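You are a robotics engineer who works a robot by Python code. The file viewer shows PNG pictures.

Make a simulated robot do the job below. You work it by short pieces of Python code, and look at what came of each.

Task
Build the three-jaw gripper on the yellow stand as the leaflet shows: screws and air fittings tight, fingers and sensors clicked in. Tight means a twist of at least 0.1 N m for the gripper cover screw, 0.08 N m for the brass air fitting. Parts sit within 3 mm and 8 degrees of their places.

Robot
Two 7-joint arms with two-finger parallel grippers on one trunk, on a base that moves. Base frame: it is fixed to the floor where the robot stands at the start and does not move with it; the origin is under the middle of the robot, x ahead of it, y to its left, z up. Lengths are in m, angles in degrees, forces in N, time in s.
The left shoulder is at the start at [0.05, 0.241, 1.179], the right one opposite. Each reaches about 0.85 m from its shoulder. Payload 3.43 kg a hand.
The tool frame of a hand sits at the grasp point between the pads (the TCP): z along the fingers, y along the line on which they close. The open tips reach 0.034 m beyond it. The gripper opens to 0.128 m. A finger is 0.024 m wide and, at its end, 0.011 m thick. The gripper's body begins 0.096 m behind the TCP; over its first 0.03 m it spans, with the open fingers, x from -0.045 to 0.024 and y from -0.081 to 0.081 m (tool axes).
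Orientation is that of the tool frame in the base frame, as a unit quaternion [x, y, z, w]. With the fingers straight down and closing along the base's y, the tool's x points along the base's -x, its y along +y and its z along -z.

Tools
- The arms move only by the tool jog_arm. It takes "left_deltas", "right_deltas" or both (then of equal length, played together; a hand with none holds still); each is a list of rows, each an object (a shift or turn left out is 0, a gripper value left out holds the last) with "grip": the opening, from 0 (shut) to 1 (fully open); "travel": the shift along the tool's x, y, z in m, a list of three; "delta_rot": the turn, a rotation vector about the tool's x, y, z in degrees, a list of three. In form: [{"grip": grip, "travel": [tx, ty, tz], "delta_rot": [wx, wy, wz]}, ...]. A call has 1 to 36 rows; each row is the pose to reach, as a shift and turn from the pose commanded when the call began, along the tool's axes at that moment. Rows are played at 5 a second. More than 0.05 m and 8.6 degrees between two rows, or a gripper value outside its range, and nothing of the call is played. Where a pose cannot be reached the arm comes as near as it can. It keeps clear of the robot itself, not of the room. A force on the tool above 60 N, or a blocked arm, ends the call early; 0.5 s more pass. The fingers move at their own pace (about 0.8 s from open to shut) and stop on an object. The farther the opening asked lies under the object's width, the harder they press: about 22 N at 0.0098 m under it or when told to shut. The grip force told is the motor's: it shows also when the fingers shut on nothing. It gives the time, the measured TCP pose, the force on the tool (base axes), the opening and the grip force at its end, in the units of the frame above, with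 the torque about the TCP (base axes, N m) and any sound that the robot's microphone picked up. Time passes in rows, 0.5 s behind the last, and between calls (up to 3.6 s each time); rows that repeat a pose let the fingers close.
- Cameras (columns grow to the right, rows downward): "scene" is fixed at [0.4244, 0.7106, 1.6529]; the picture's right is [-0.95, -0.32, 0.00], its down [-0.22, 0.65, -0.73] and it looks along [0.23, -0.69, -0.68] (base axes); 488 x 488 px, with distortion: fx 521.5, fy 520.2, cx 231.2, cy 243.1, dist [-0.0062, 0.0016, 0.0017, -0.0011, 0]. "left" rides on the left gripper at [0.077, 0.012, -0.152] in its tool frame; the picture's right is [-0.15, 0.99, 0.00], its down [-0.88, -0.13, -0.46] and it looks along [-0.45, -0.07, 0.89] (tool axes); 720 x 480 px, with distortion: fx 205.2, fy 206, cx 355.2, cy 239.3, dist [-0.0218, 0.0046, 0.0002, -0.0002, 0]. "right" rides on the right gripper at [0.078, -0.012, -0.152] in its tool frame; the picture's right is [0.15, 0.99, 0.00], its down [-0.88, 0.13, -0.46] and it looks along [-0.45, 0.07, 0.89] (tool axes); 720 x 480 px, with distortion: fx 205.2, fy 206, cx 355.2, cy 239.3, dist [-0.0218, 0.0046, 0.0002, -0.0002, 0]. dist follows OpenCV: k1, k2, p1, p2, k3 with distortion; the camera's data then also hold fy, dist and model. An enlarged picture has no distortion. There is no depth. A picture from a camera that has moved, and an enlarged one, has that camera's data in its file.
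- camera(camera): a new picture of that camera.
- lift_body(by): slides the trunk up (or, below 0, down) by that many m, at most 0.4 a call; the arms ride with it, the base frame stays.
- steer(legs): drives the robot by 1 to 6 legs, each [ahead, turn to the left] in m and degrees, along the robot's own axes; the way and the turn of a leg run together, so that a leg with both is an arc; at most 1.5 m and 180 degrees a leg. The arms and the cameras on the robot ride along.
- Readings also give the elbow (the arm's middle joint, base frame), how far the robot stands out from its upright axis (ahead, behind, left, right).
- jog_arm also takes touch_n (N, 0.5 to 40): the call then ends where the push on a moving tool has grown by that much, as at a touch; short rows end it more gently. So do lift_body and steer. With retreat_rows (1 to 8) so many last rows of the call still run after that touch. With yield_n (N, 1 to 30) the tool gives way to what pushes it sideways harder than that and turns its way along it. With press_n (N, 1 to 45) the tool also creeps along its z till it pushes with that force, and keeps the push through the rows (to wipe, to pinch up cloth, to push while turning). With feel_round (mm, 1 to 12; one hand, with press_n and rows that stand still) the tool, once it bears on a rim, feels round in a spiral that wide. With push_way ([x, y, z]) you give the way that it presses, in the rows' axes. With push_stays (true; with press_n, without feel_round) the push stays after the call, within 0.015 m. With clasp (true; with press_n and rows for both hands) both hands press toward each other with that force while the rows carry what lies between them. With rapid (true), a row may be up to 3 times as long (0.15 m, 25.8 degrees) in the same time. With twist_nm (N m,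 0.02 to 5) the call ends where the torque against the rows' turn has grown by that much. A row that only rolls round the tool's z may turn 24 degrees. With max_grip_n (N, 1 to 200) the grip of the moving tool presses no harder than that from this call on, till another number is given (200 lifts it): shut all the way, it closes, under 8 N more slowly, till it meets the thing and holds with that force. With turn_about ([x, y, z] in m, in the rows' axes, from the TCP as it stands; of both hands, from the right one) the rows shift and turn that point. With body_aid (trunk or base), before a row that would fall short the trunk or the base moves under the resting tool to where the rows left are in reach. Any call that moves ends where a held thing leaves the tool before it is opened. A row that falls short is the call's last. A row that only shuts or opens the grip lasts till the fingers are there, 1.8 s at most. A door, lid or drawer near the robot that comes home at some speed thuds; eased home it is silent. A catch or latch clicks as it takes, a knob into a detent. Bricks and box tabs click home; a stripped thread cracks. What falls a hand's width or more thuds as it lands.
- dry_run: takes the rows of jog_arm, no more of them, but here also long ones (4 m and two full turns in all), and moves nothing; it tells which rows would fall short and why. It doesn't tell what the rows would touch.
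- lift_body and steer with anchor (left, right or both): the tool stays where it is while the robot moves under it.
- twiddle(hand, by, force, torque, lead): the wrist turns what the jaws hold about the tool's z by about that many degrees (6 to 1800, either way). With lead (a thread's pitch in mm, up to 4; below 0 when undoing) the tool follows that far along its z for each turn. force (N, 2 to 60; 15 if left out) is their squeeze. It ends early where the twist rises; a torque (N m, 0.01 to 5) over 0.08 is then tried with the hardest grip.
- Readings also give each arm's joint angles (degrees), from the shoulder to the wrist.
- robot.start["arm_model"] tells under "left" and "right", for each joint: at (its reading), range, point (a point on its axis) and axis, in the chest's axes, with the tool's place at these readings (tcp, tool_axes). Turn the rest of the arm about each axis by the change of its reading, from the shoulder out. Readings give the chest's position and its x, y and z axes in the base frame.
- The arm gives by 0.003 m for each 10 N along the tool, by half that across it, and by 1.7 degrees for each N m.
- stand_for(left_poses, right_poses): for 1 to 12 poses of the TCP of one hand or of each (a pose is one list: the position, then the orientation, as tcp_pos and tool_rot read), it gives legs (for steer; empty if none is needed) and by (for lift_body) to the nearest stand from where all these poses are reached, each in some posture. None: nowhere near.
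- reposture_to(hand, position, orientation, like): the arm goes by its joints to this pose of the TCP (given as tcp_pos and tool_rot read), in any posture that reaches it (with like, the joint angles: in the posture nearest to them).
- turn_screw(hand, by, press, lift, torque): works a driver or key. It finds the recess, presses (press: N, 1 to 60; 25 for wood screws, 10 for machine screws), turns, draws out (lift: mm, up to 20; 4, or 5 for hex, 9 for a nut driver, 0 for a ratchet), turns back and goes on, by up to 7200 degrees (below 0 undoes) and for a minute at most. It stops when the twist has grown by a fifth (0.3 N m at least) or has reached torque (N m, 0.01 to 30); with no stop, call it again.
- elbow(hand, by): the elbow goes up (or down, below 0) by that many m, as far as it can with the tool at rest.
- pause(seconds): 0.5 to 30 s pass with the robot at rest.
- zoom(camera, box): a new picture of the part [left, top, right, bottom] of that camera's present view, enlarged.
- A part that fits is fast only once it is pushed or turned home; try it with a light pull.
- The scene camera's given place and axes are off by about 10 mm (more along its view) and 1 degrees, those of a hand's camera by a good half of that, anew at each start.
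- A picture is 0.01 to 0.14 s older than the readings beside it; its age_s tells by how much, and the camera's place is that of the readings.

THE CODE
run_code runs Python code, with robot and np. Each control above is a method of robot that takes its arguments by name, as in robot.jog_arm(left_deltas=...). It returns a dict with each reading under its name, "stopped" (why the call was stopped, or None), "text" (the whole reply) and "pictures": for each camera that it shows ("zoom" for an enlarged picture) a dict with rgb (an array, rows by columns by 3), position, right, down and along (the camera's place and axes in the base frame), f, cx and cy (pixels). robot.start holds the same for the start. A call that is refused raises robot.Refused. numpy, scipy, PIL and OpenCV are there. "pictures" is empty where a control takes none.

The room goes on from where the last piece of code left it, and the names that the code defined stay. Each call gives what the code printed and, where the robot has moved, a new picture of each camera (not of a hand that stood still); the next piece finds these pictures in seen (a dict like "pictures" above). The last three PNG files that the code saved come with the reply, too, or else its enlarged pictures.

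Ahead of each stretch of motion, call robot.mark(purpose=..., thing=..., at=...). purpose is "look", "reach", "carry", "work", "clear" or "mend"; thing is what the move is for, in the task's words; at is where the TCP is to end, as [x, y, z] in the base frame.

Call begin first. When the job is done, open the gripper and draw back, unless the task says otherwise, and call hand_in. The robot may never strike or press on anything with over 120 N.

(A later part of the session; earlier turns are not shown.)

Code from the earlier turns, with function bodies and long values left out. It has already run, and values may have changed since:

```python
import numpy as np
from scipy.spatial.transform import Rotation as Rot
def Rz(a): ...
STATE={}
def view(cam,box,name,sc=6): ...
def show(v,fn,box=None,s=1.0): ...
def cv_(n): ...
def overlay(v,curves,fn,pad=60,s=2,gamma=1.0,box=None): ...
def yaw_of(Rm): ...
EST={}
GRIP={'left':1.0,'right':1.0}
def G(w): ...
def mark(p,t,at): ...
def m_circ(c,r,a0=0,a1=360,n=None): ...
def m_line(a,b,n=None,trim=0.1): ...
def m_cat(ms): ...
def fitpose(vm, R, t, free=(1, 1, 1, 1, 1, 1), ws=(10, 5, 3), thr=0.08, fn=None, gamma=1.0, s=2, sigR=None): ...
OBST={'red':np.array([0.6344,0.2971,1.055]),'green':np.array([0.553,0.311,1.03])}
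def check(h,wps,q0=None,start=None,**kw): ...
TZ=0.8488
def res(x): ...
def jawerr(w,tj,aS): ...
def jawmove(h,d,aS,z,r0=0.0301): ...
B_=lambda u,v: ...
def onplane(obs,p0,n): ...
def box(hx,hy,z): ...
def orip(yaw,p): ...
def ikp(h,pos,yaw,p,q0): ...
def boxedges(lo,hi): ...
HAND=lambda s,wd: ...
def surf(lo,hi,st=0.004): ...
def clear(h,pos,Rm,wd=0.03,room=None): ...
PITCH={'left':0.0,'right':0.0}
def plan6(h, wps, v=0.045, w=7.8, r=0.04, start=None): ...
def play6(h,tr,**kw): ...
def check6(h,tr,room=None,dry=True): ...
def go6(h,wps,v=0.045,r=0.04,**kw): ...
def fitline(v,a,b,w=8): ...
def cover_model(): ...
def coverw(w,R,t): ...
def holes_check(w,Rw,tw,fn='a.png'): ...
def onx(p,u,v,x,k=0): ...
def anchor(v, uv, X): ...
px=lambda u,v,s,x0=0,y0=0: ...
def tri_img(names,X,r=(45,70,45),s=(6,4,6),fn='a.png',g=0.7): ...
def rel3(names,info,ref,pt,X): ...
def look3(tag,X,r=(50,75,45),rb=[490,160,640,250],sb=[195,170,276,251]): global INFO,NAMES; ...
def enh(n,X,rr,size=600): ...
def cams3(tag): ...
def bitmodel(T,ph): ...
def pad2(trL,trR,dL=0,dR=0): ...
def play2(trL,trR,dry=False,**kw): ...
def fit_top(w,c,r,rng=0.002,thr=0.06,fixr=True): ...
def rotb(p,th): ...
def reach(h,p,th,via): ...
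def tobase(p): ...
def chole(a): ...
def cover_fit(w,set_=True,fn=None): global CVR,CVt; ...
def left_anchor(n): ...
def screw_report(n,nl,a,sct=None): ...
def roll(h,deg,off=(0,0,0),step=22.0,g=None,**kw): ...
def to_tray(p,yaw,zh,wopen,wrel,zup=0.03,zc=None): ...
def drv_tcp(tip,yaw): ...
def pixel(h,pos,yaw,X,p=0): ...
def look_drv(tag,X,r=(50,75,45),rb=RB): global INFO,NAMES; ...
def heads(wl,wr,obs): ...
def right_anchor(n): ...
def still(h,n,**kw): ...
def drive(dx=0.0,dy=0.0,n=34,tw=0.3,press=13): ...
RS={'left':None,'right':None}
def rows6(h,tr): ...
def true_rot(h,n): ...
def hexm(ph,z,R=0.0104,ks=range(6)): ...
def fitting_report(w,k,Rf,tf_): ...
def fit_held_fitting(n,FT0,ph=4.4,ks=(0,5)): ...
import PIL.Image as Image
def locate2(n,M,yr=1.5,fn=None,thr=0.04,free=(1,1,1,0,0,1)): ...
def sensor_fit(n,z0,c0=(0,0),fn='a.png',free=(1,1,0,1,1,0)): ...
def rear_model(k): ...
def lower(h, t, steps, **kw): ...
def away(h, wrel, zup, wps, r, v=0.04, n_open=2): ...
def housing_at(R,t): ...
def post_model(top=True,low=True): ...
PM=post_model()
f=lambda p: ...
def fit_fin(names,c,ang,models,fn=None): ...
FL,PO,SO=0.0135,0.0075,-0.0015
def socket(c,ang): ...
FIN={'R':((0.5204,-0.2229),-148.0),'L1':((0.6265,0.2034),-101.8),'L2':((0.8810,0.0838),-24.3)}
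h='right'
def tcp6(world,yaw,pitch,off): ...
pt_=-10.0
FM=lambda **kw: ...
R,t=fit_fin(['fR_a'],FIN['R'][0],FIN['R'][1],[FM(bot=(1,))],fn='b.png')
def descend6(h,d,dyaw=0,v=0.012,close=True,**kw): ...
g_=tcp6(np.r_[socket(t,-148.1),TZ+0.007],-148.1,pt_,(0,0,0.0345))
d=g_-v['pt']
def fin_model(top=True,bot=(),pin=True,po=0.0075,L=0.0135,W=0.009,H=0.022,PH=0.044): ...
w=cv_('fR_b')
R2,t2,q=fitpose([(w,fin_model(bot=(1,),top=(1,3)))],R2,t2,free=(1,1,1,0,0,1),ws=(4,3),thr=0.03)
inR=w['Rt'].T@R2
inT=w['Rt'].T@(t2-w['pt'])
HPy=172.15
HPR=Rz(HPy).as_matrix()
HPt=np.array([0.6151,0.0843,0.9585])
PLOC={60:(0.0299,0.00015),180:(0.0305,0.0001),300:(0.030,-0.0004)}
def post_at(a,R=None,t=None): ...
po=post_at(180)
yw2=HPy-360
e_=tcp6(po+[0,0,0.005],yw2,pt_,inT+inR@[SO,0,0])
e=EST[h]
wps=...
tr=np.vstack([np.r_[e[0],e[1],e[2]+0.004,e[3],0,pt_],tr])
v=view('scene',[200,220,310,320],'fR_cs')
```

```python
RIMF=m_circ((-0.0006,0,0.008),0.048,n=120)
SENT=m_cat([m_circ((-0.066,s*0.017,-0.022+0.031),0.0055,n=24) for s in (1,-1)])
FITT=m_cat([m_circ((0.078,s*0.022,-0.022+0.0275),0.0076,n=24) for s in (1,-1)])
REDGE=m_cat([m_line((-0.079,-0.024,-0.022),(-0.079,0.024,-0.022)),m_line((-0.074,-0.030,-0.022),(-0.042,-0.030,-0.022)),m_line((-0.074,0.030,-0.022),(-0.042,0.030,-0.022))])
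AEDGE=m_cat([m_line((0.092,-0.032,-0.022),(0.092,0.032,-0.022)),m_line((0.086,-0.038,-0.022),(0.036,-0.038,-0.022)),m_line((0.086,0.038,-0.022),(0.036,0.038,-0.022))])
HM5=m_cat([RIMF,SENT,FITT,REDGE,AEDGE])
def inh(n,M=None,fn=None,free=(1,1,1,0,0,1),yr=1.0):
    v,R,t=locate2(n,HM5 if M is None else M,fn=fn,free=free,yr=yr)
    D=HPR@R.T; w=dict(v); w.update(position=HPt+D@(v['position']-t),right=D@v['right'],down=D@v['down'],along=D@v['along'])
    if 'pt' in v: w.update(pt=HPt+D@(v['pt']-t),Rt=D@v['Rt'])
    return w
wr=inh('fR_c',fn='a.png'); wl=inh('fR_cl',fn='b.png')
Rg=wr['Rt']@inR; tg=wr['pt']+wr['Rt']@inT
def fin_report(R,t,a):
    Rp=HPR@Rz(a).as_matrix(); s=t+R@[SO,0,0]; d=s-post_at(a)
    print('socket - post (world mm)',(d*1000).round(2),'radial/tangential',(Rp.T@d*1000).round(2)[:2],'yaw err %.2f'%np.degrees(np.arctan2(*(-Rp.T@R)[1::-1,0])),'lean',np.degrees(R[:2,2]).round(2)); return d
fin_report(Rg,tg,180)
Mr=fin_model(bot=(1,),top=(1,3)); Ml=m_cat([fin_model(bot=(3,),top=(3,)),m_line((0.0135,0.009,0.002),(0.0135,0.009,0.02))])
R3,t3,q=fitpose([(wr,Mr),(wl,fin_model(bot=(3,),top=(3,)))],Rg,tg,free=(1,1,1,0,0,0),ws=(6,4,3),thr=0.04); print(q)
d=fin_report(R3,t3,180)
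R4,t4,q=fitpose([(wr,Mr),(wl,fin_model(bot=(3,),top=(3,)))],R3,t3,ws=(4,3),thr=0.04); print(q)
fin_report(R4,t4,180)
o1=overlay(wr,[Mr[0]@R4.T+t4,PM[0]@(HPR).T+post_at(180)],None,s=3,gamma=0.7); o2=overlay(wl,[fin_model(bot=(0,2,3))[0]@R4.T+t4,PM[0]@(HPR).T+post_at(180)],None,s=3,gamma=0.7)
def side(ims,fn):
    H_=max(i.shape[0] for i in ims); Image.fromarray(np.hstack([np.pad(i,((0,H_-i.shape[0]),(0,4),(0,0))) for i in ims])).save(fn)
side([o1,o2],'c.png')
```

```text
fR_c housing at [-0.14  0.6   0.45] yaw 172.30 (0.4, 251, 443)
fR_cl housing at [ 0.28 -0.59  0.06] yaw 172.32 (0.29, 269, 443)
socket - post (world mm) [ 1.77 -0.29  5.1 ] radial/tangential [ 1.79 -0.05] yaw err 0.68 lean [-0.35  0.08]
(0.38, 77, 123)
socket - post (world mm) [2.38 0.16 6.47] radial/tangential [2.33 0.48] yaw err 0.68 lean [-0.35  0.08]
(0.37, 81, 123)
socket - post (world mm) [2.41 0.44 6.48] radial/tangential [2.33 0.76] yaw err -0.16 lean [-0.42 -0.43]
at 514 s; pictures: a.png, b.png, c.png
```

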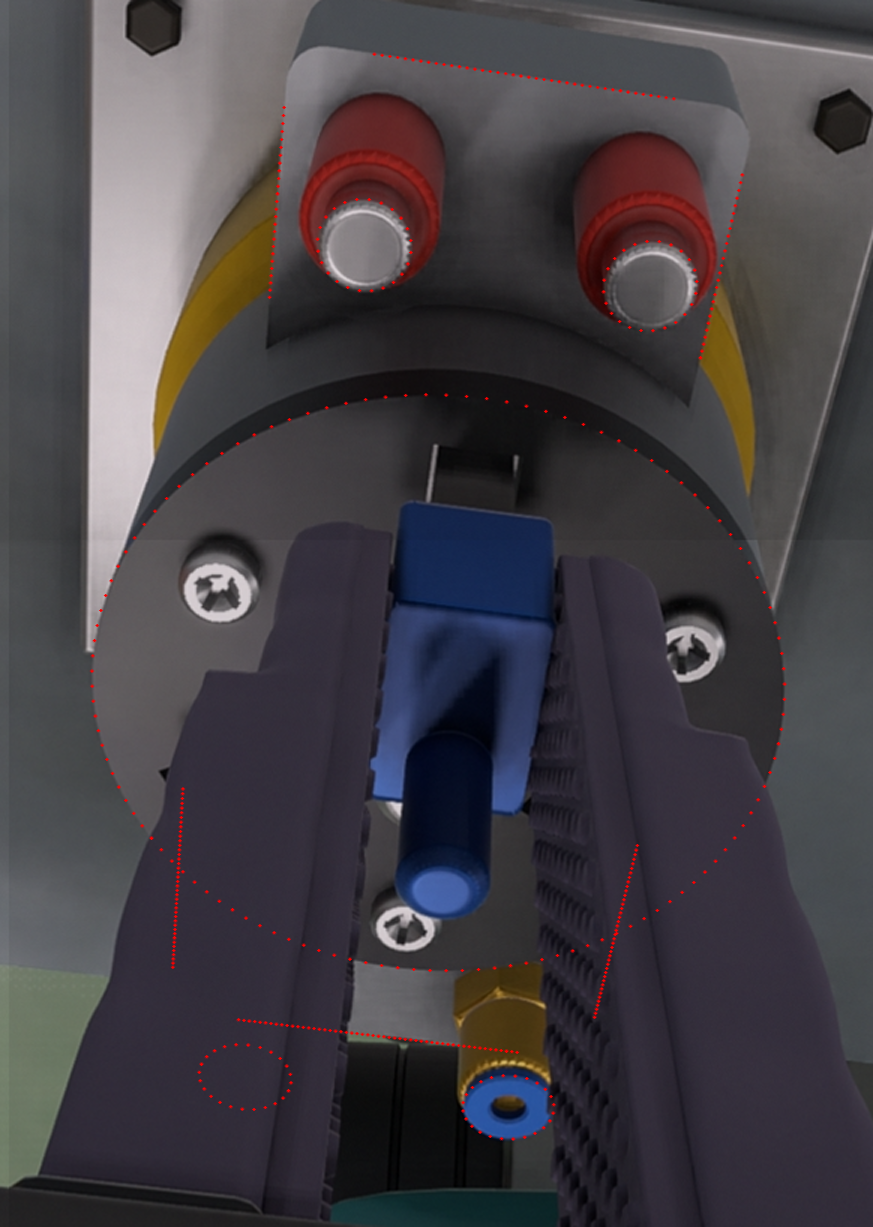

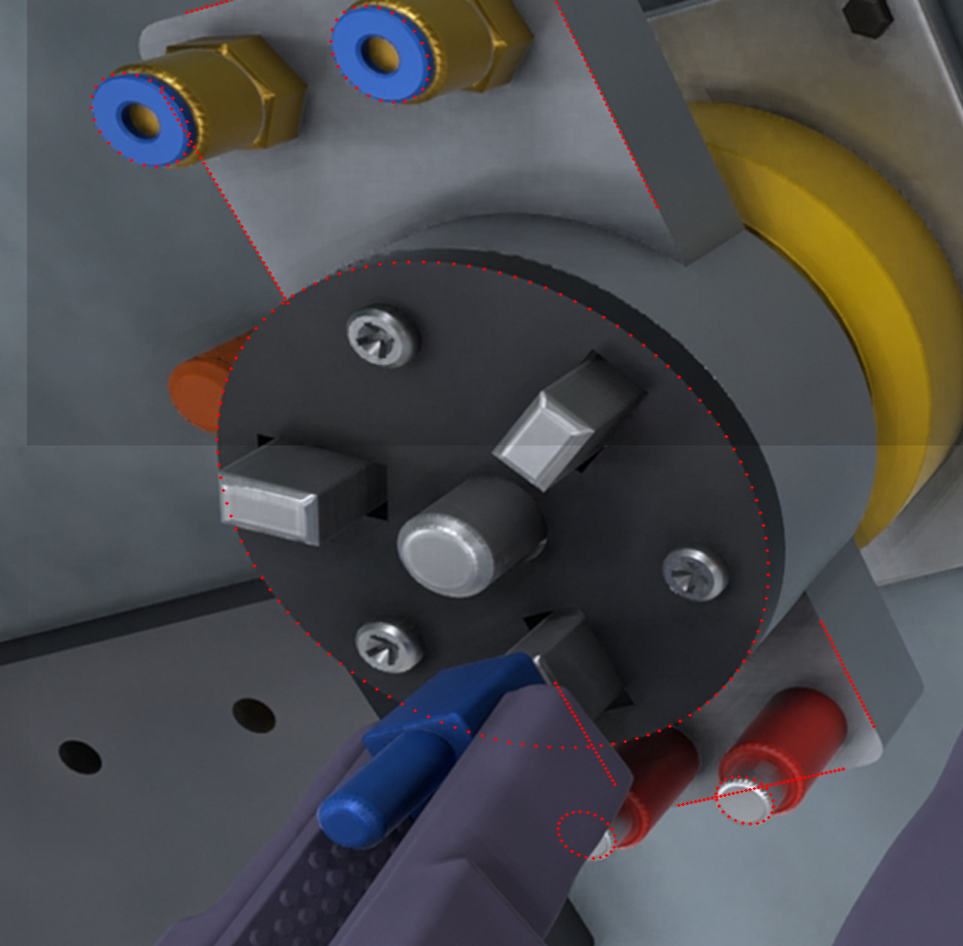

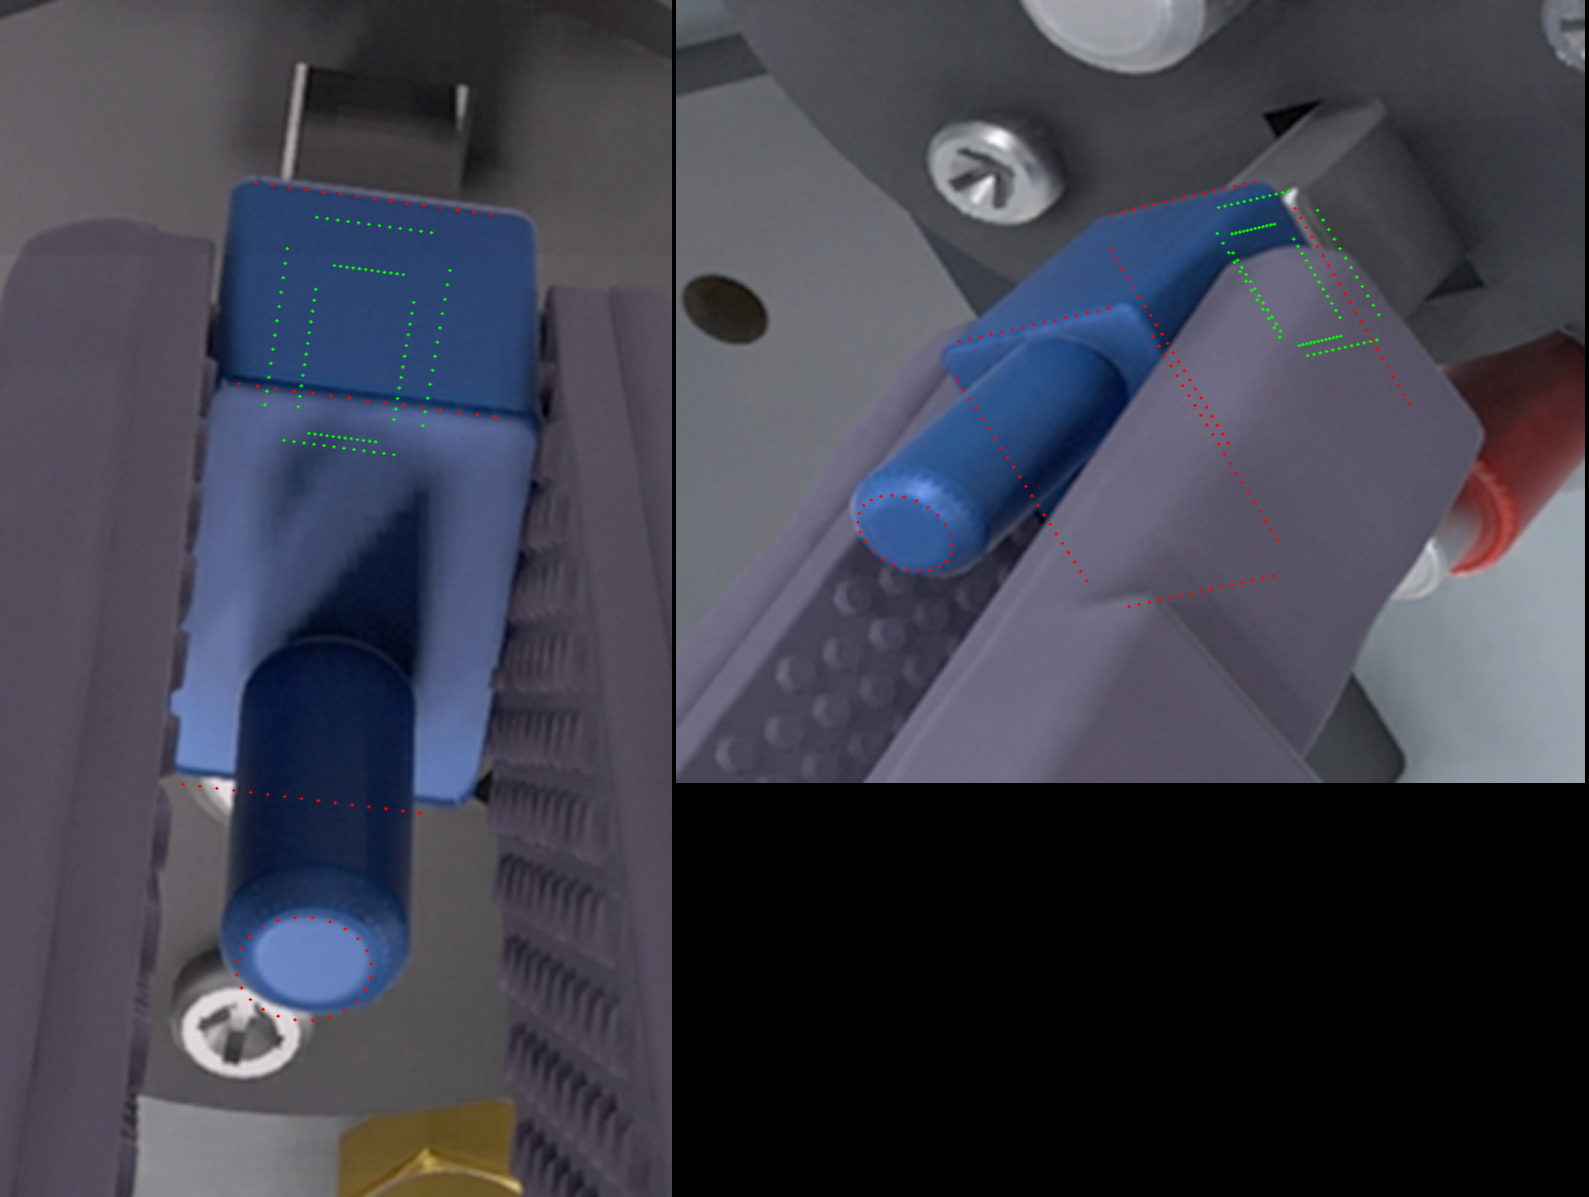

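```python
def lower6(h,dxy,steps,dyaw=0,**kw):
    e=EST[h]; tr=np.array([[e[0]+dxy[0],e[1]+dxy[1],e[2]-d,e[3]+dyaw,GRIP[h],PITCH[h]] for d in steps]); return play6(h,tr,**kw)
e=EST[h]
mark('carry','blue finger',e[:3]+[-0.002,0.0003,-0.021])
tr=np.array([[e[0]-0.002*f_,e[1]+0.0003*f_,e[2]-d_,e[3]-0.2*f_,0,pt_] for f_,d_ in ((0.5,0.001),(0.9,0.0025),(1,0.0037),(1,0.004))])
r=play6(h,tr)
def fin_check(tag,a,Mr,Ml,hands=('right','left'),boxes=([285,150,425,290],[170,170,300,300])):
    view(hands[0],boxes[0],tag); view(hands[1],boxes[1],tag+'o')
    wr=inh(tag); wl=inh(tag+'o')
    Rg=wr['Rt']@inR; tg=wr['pt']+wr['Rt']@inT
    d0=fin_report(Rg,tg,a)
    R3,t3,q=fitpose([(wr,Mr),(wl,Ml)],Rg,tg,free=(1,1,1,0,0,0),ws=(6,4,3),thr=0.04); print(q); d=fin_report(R3,t3,a)
    Pw=PM[0]@(HPR@Rz(a).as_matrix()).T+post_at(a)
    side([overlay(wr,[Mr[0]@Rg.T+tg,Pw],None,s=3,gamma=0.7),overlay(wl,[Ml[0]@R3.T+t3,Pw],None,s=3,gamma=0.7)],'a.png')
    return wr,wl,d0,d
Ml=fin_model(bot=(3,),top=(3,))
wr,wl,d0,d=fin_check('fR_d',180,Mr,Ml)
```

```text
t 514.5 | stopped: None
  right tcp [0.6508, 0.0797, 1.0272] yaw 171.94 tilt [-9.52  1.36] est [   0.6498    0.0796    1.0265 -188.05  ] F [0.8, 0.5, -0.6] T [-0.01, 0.0, 0.0] w 0.0174 gf 22.5 q [103.7, -6.9, -90.1, 71.5, -66.8, 93.4, 85.6]
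  >> right joints allow a turn about the tool's z of: [100.0, -260.0]
fR_d housing at [0.19 1.31 0.96] yaw 172.26 (0.35, 250, 443)
fR_do housing at [ 0.2  -0.54  0.21] yaw 172.32 (0.27, 262, 443)
socket - post (world mm) [-1.21 -0.05  0.39] radial/tangential [-1.19 -0.21] yaw err 0.27 lean [-0.34  0.14]
(0.28, 81, 123)
socket - post (world mm) [-0.5  -0.48  1.14] radial/tangential [-0.43 -0.54] yaw err 0.27 lean [-0.34  0.14]
at 515 s; pictures: scene, right, a.png
```

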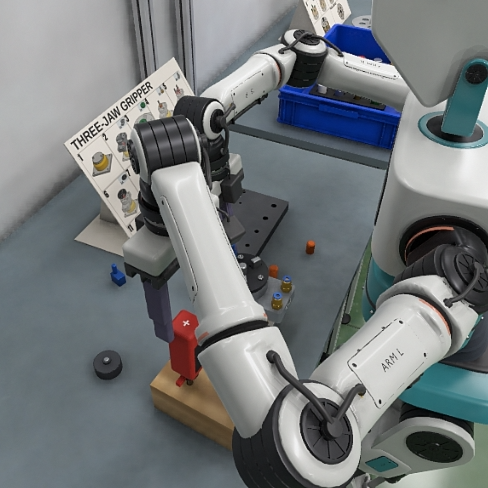

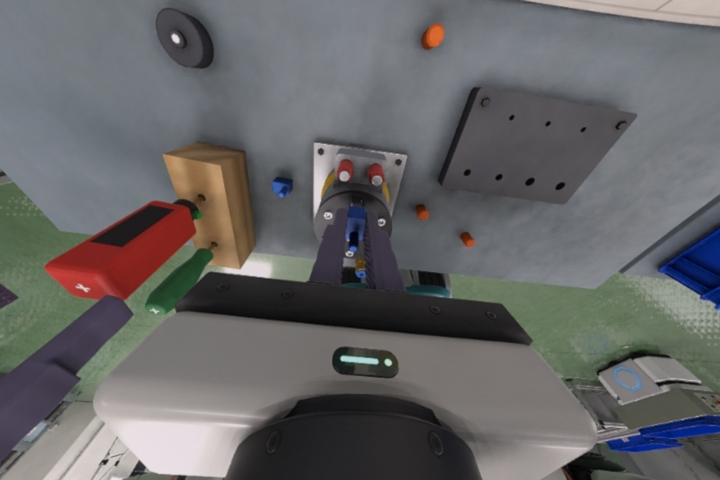

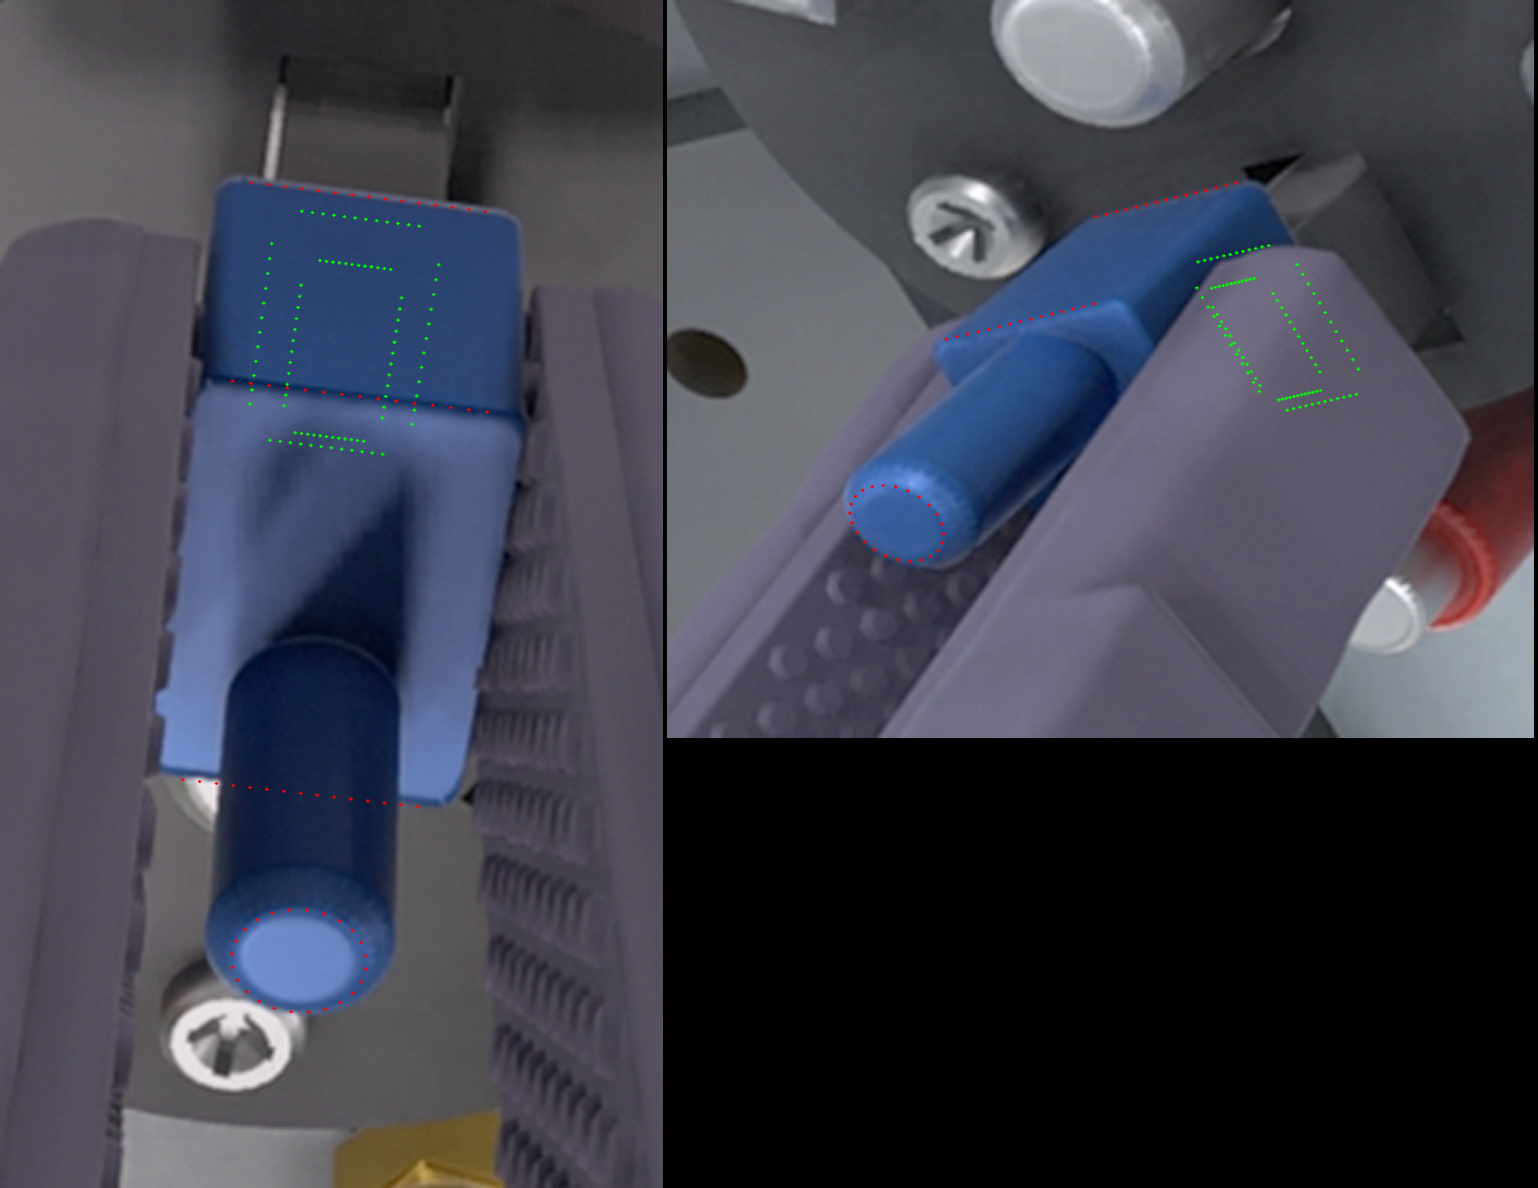

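```python
mark('carry','blue finger',EST[h][:3]+[0.0004,0,-0.017])
r=lower6(h,(0.0004,0.0001),[0.001,0.002,0.003,0.0045,0.006,0.008,0.010,0.012,0.0135],touch_n=5)
wr,wl,d0,d=fin_check('fR_e',180,Mr,Ml)
```

```text
t 516.6 | stopped: None
  right tcp [0.651, 0.0789, 1.0122] yaw 171.83 tilt [-9.52  1.37] est [   0.6502    0.0797    1.013  -188.05  ] F [0.3, 0.3, 0.3] T [-0.02, 0.0, 0.03] w 0.0174 gf 22.0 q [102.4, -6.7, -91.1, 72.2, -67.7, 92.1, 85.7]
  >> right joints allow a turn about the tool's z of: [90.0, -260.0]
fR_e housing at [0.24 1.04 0.34] yaw 172.28 (0.44, 266, 443)
fR_eo housing at [ 0.29 -0.59  0.02] yaw 172.32 (0.26, 263, 443)
socket - post (world mm) [ -0.78  -0.76 -12.93] radial/tangential [-0.67 -0.86] yaw err 0.25 lean [-0.38  0.08]
(0.34, 85, 123)
socket - post (world mm) [ -0.07  -1.22 -12.3 ] radial/tangential [ 0.09 -1.21] yaw err 0.25 lean [-0.38  0.08]
at 517 s; pictures: scene, right, a.png
```

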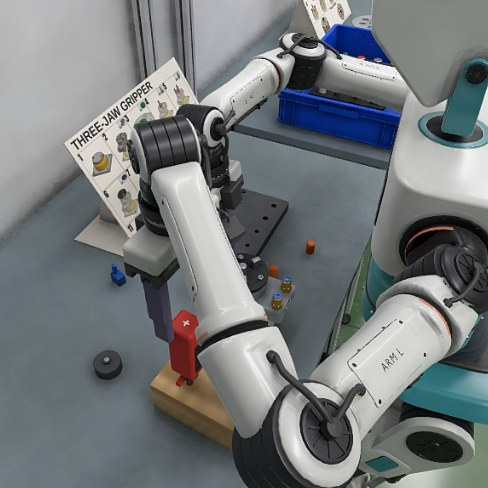

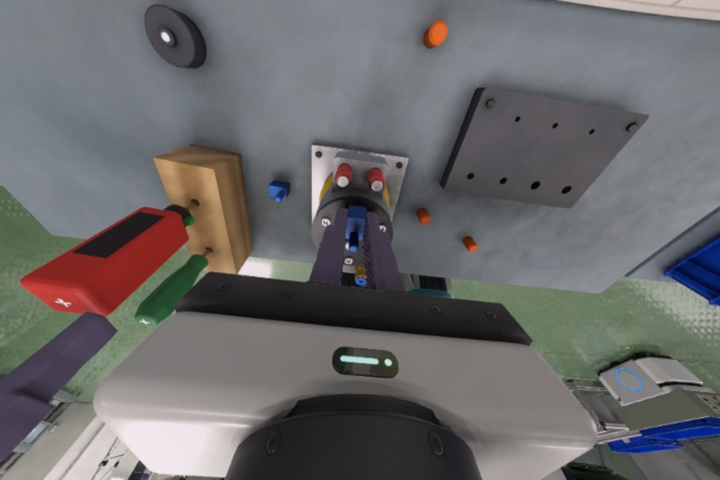

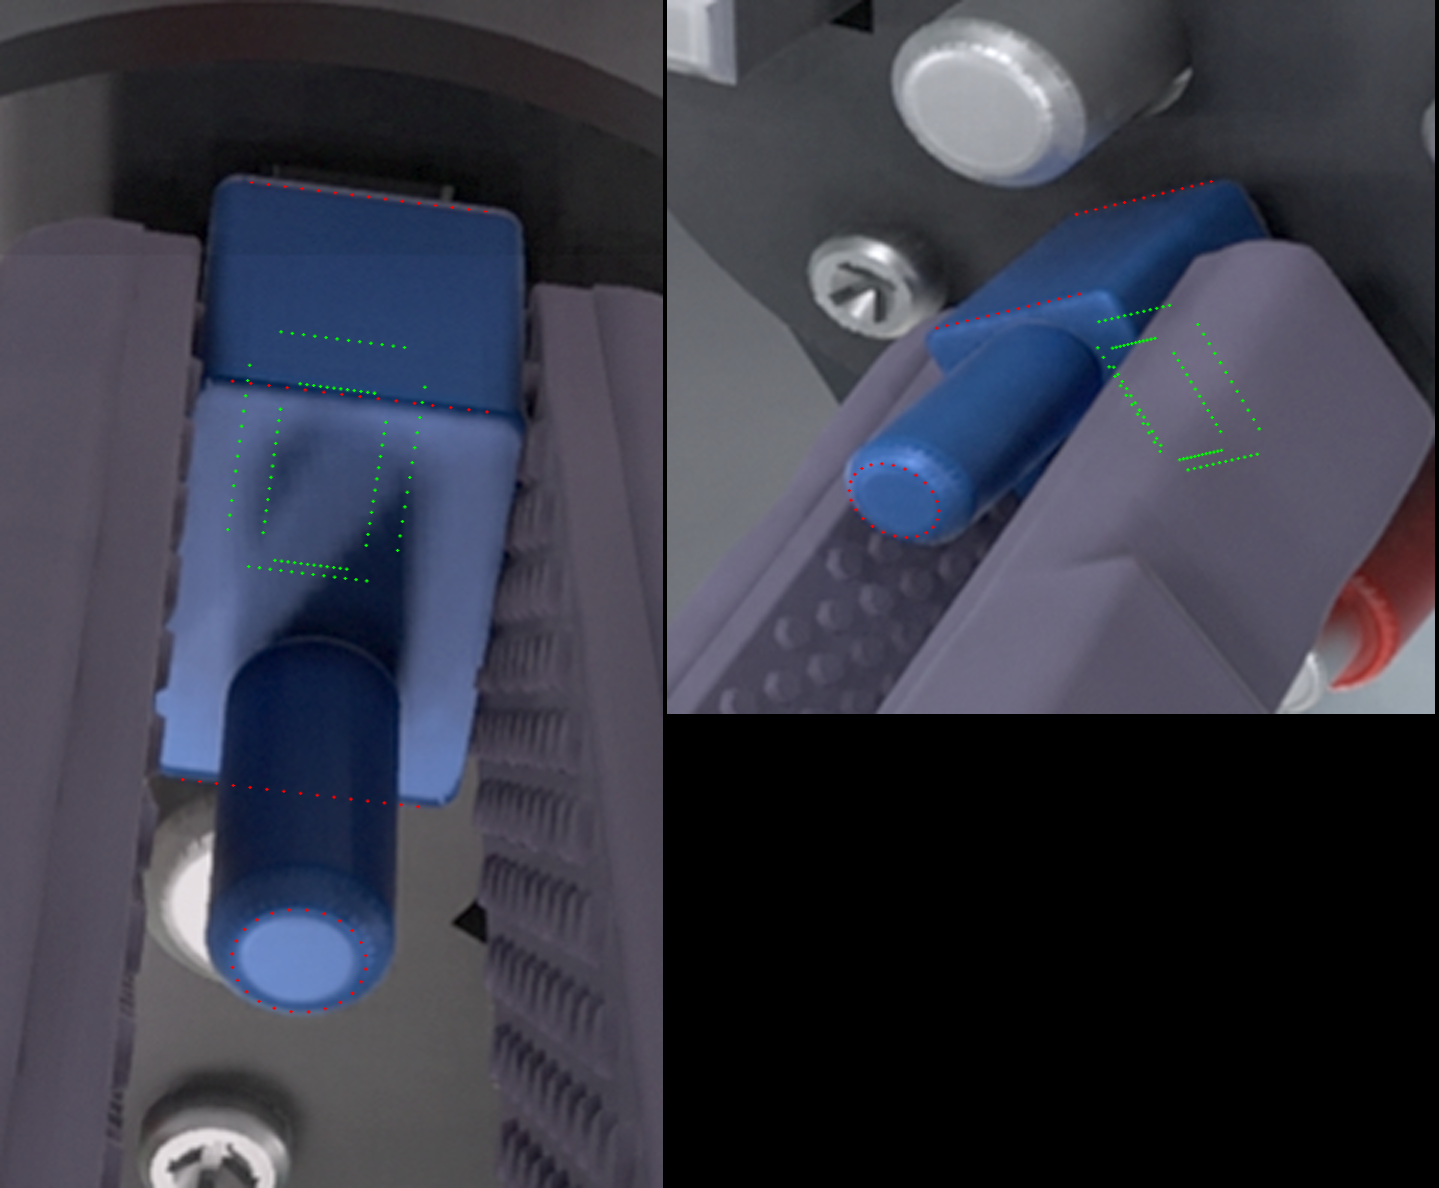

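```python
mark('work','blue finger',EST[h][:3]+[0,0.0004,-0.003])
r=lower6(h,(0.0001,0.0004),[0.001,0.002,0.003,0.0042,0.0054,0.0066,0.0078,0.009,0.0102,0.0114,0.0126],touch_n=15)
wr,wl,d0,d=fin_check('fR_f',180,Mr,Ml)
```

```text
t 519.4 | stopped: stopped in row 11 (right hand): the force on the tool changed by as much as was asked; the commanded pose now lies on the row's line, as far along as the tool got
  right tcp [0.6508, 0.0798, 1.0104] yaw 172.08 tilt [-9.73  1.59] est [   0.6503    0.0801    1.0104 -188.05  ] F [0.6, 0.4, 1.6] T [0.01, 0.0, 0.01] w 0.0174 gf 22.1 q [102.1, -6.6, -91.3, 72.5, -67.9, 91.7, 85.7]
  >> right joints allow a turn about the tool's z of: [90.0, -260.0]
  >> heard: snap
  >> stopped in row 11 (right hand): the force on the tool changed by as much as was asked; the commanded pose now lies on the row's line, as far along as the tool got
fR_f housing at [-0.49  1.52  0.93] yaw 172.41 (0.39, 261, 443)
fR_fo housing at [ 0.35 -0.6  -0.02] yaw 172.31 (0.29, 260, 443)
socket - post (world mm) [ -0.82  -0.16 -16.45] radial/tangential [-0.79 -0.27] yaw err 0.20 lean [-0.38 -0.18]
(0.42, 77, 123)
socket - post (world mm) [ -0.06   0.29 -14.92] radial/tangential [-0.1   0.28] yaw err 0.20 lean [-0.38 -0.18]
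at 519 s; pictures: scene, right, a.png
```

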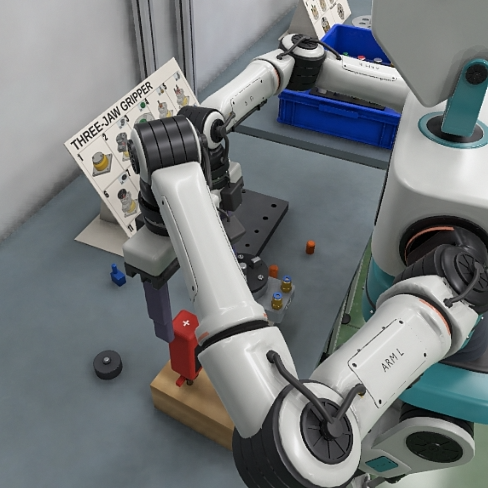

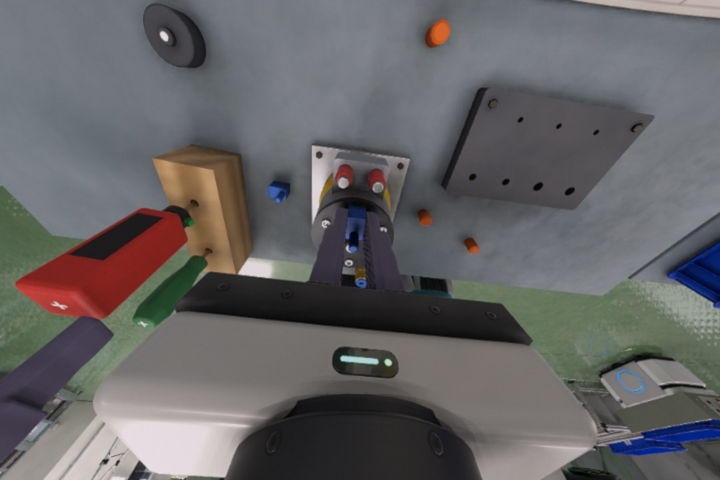

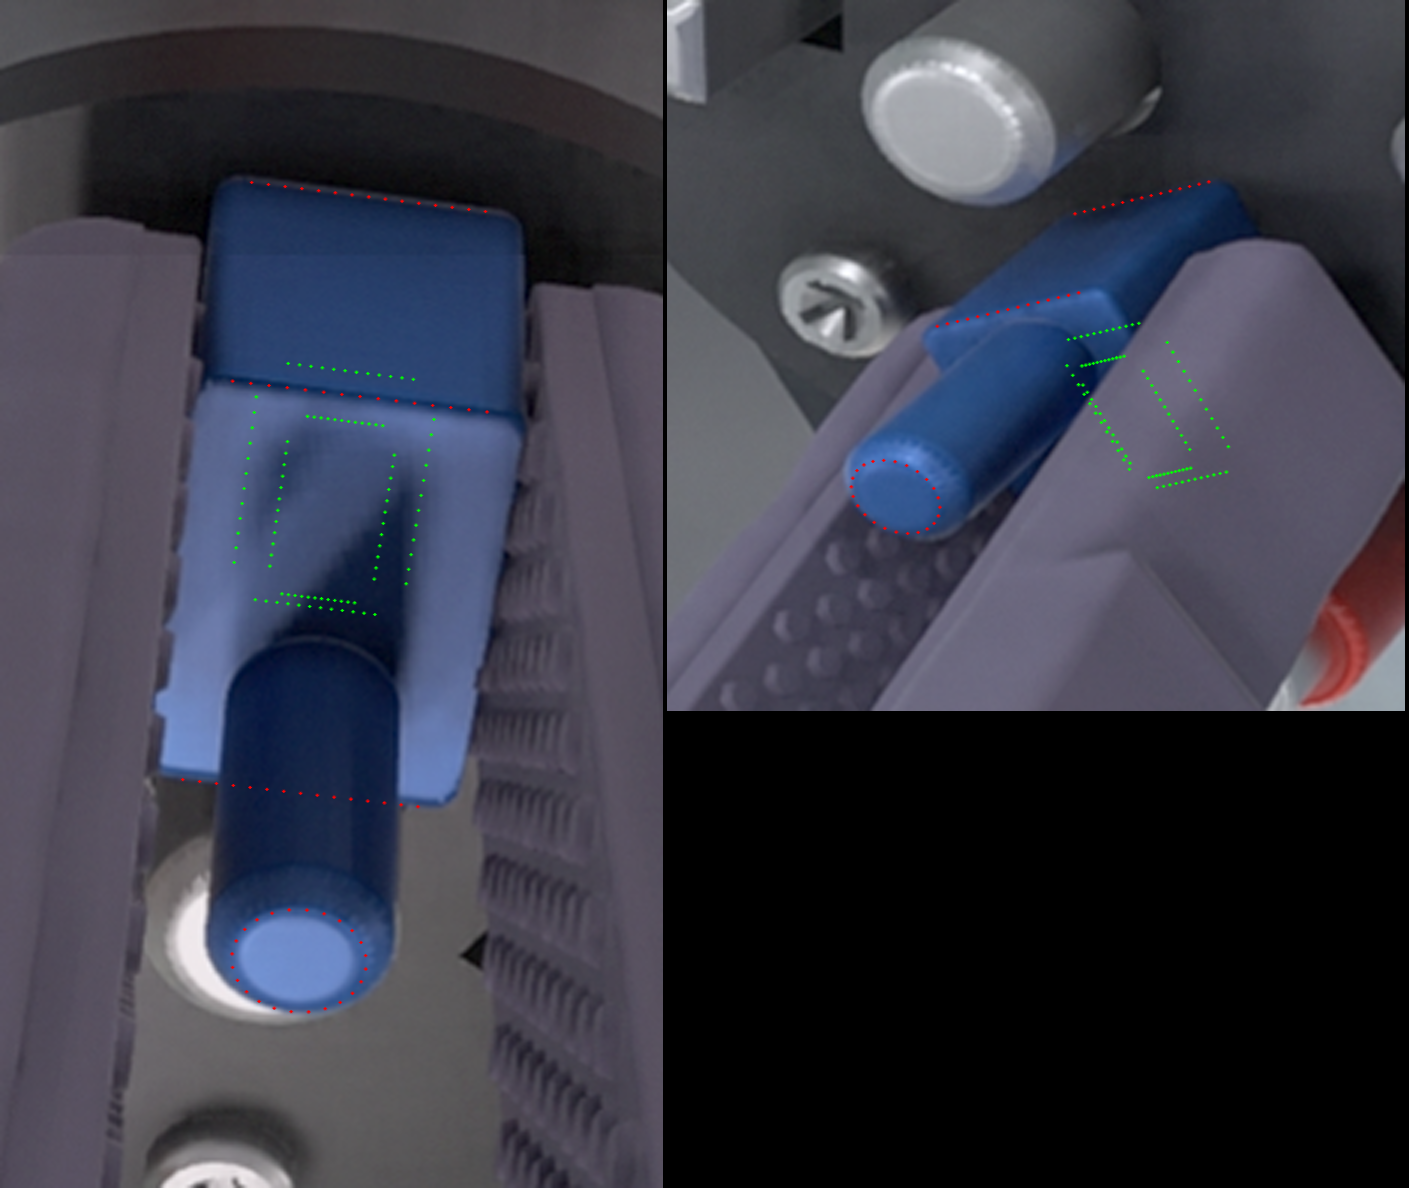

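```python
mark('work','blue finger',EST[h][:3]+[0,0,0.001])
r=lower6(h,(0,0),[-0.0006,-0.0012,-0.0018,-0.0024,-0.003,-0.0036],touch_n=4.5)
wr,wl,d0,d=fin_check('fR_g',180,Mr,Ml)
```

```text
t 521.3 | stopped: stopped in row 6 (right hand): the force on the tool changed by as much as was asked; the commanded pose now lies on the row's line, as far along as the tool got
  right tcp [0.6511, 0.0798, 1.0107] yaw 172.08 tilt [-9.73  1.59] est [   0.6503    0.0801    1.0107 -188.05  ] F [-0.7, -0.2, -2.3] T [-0.02, 0.01, 0.05] w 0.0174 gf 22.3 q [102.1, -6.6, -91.2, 72.4, -67.8, 91.7, 85.6]
  >> right joints allow a turn about the tool's z of: [90.0, -260.0]
  >> stopped in row 6 (right hand): the force on the tool changed by as much as was asked; the commanded pose now lies on the row's line, as far along as the tool got
fR_g housing at [-0.46  1.57  0.82] yaw 172.40 (0.4, 263, 443)
fR_go housing at [ 0.21 -0.56 -0.07] yaw 172.32 (0.27, 254, 443)
socket - post (world mm) [ -0.61  -0.22 -16.03] radial/tangential [-0.58 -0.3 ] yaw err 0.22 lean [-0.33 -0.17]
(0.36, 66, 123)
socket - post (world mm) [  0.36   0.42 -15.  ] radial/tangential [0.3  0.46] yaw err 0.22 lean [-0.33 -0.17]
at 521 s; pictures: scene, a.png
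```

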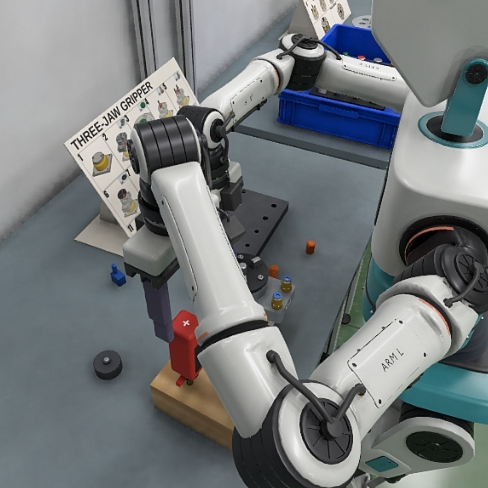

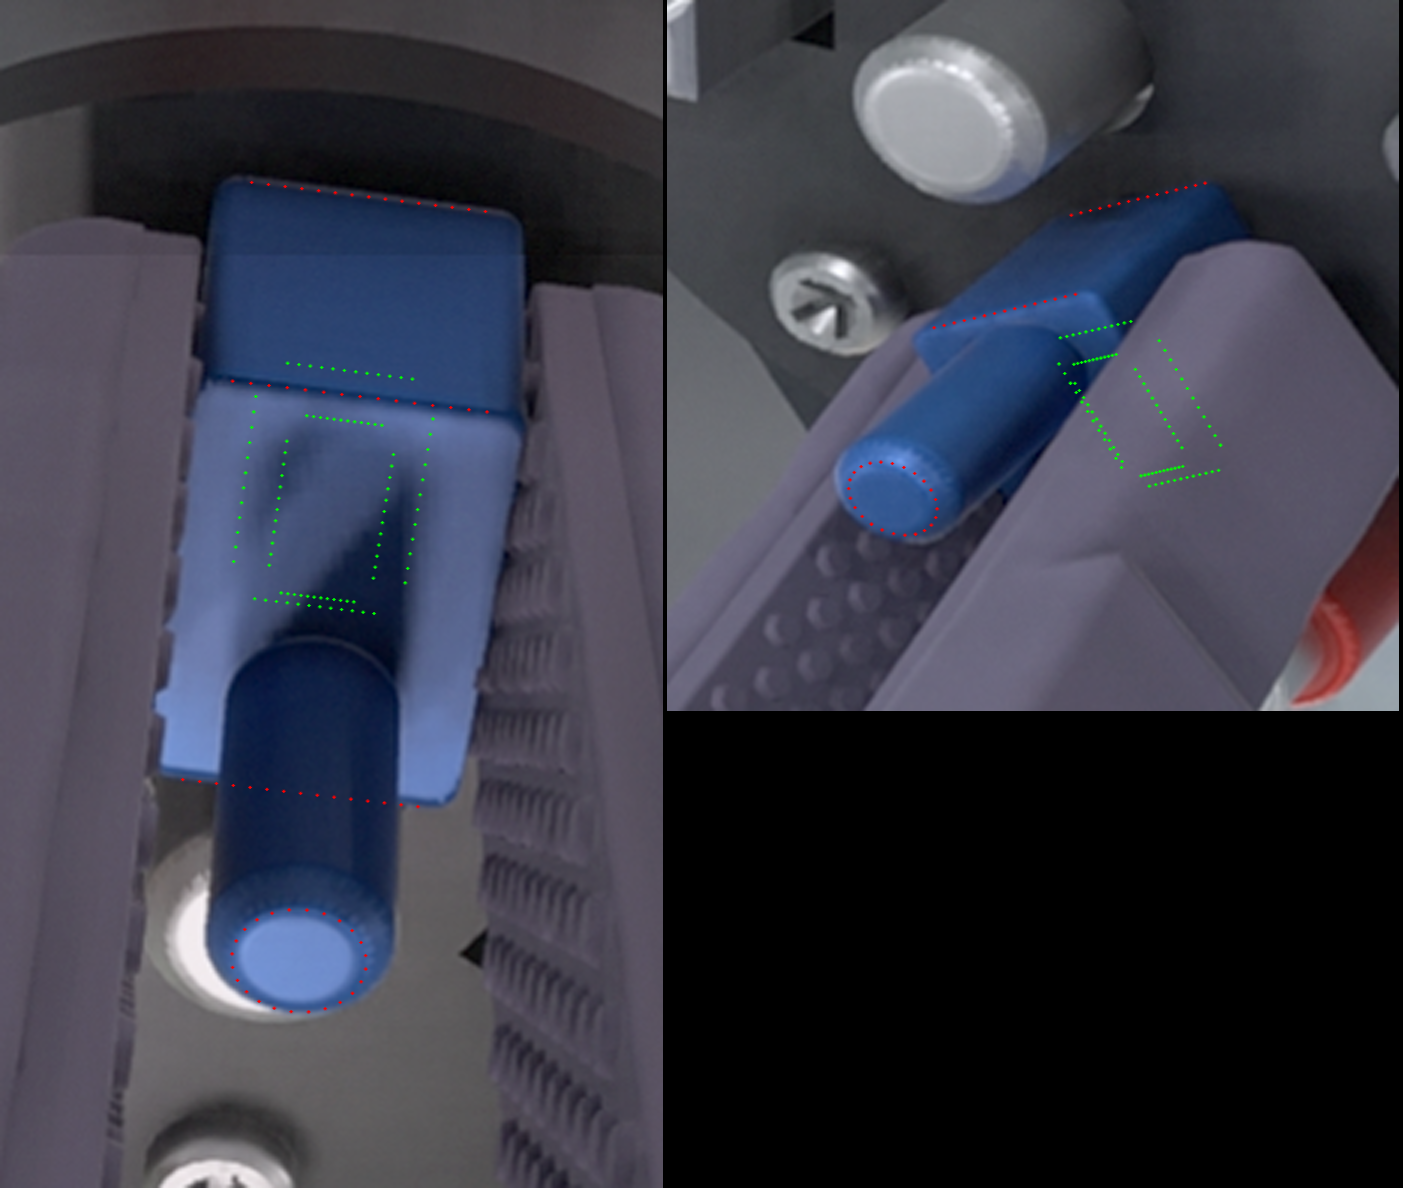

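```python
true_rot('left','fR_go')
EST['left'][:3]=cv_('fR_go')['pt']
RS['right']=Rot.from_quat(STATE['right_tool_rot']); EST['right'][3]=-187.9
trR=away('right',0.025,0.062,[(0.60,-0.06,1.06,-187.5,0.03,-3),(0.55,-0.16,1.0,-187.5,0.032,0)],r=[0.012,0.06])
p=socket(*FIN['L2']); ywL=-24.3
e=EST['left']
trL=plan6('left',[(0.70,0.255,1.132,-16,G(0.05),0),(p[0]-0.01,p[1]+0.012,1.04,ywL,G(0.034),0),(p[0],p[1],0.98,ywL,G(0.034),0),(p[0],p[1],0.915,ywL,G(0.034),0)],r=[0.04,0.06,0.02],v=0.04)
check6('left',trL,dry=False)
a,b=pad2(trL,trR[2:],dL=2)
play2(a,b,dry=True)
print(a[:,:4].round(3).tolist()); print(b[:,:4].round(3).tolist())
print(OBST)
check('left',[(0.70,0.255,1.132,-16),(p[0]-0.01,p[1]+0.012,1.04,ywL),(p[0],p[1],0.889,ywL),(p[0]-0.01,p[1],1.0,ywL),(0.72,0.07,1.07,20),(0.596,0.060,1.07,52.7),(0.596,0.060,1.005,52.7),(0.596,0.060,1.07,52.7),(0.627,0.19,1.05,78),(0.627,0.205,0.889,78),(0.627,0.2,1.05,78),(0.604,0.112,1.06,112.7),(0.604,0.112,1.005,112.7)])
```

```text
left start rot: yaw -12.79 tilt [ 0.   -0.39]
16 rows, clearance {'red': 12, 'bar': 125, 'green': 75, 'block': 167}
18 rows every row is in reach
[[0.635, 0.298, 1.121, -12.786], [0.635, 0.298, 1.121, -12.786], [0.646, 0.29, 1.123, -13.339], [0.668, 0.276, 1.127, -14.443], [0.7, 0.253, 1.127, -15.982], [0.728, 0.229, 1.117, -17.367], [0.754, 0.204, 1.103, -18.652], [0.78, 0.18, 1.088, -19.937], [0.807, 0.155, 1.074, -21.222], [0.833, 0.131, 1.06, -22.504], [0.858, 0.107, 1.041, -23.664], [0.874, 0.091, 1.012, -24.296], [0.879, 0.085, 0.974, -24.3], [0.88, 0.084, 0.947, -24.3], [0.88, 0.084, 0.929, -24.3], [0.88, 0.084, 0.92, -24.3], [0.88, 0.084, 0.916, -24.3], [0.88, 0.084, 0.915, -24.3]]
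[[0.65, 0.08, 1.024, -187.9], [0.65, 0.08, 1.051, -187.9], [0.643, 0.059, 1.071, -187.84], [0.63, 0.023, 1.068, -187.737], [0.617, -0.013, 1.064, -187.634], [0.603, -0.049, 1.057, -187.555], [0.588, -0.082, 1.045, -187.511], [0.573, -0.114, 1.028, -187.5], [0.562, -0.135, 1.015, -187.5], [0.556, -0.149, 1.007, -187.5], [0.552, -0.156, 1.002, -187.5], [0.55, -0.159, 1.001, -187.5], [0.55, -0.16, 1.0, -187.5], [0.55, -0.16, 1.0, -187.5], [0.55, -0.16, 1.0, -187.5], [0.55, -0.16, 1.0, -187.5], [0.55, -0.16, 1.0, -187.5], [0.55, -0.16, 1.0, -187.5]]
{'red': array([0.6344, 0.2971, 1.055 ]), 'green': array([0.553, 0.311, 1.03 ])}
41 rows; end q [ 115.   42. -104.  127.  -73.   81.   16.] elbow [0.548 0.405 1.28 ] margins [50. 34. 37. 17. 74.  4.  5.] axis clearance {'red': 0.122, 'green': 0.147}
at 521 s; pictures: scene
```

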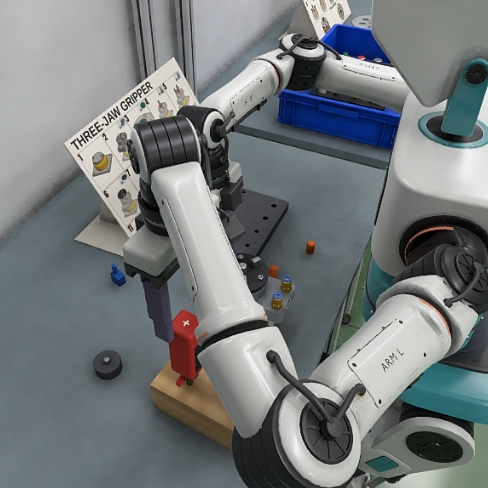

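```python
mark('clear','blue finger',(0.55,-0.16,1.0))
rs=RS['right']
r=play6('right',trR[:2]); RS['right']=None
mark('reach','blue finger',(p[0],p[1],0.915))
r=play2(a,b); RS['left']=None
h='left'
v=view('left',[295,170,415,265],'fL2_a'); show(v,'a.png',s=2)
R,t=fit_fin(['fL2_a'],FIN['L2'][0],FIN['L2'][1],[fin_model(bot=(1,))],fn='b.png')
v=cv_('fL2_a'); print(v['pt'],yaw_of(v['Rt']))
```

```text
t 522.2 | stopped: None
  right tcp [0.6513, 0.08, 1.0107] yaw 171.90 tilt [-10.11   0.94] est [   0.6503    0.0801    1.0107 -187.9   ] F [0.4, 0.4, -0.2] T [0.03, -0.04, 0.01] w 0.0254 gf 0.1 q [102.1, -7.2, -91.4, 71.4, -67.6, 92.5, 85.3]
  >> right joints allow a turn about the tool's z of: [90.0, -260.0]
t 526.1 | stopped: None
  left tcp [0.8803, 0.0836, 0.9133] yaw -24.60 tilt [-0.05 -0.22] est [  0.8796   0.0844   0.915  -24.3   ] F [0.2, -0.2, 0.0] T [0.02, 0.03, -0.04] w 0.0338 gf 0.0 q [90.2, 10.8, -95.6, 46.3, -85.8, 86.0, -167.5]
  right tcp [0.5511, -0.1614, 1.0012] yaw 172.20 tilt [-0.46 -0.08] est [   0.55   -0.16    1.   -187.5 ] F [0.1, 0.3, -0.1] T [0.0, 0.0, -0.01] w 0.0314 gf 0.0 q [105.4, 41.9, -89.9, 133.9, -74.0, 89.6, 98.1]
  >> left joints allow a turn about the tool's z of: [0.0, -340.0]
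  >> right joints allow a turn about the tool's z of: [110.0, -270.0]
['fL2_a'] [0.8814 0.0825 0.8488] -24.54 (0.32, 89, 113)
[0.8803 0.084  0.9136] -24.465581780700166
at 526 s; pictures: scene, right, left, a.png, b.png
```

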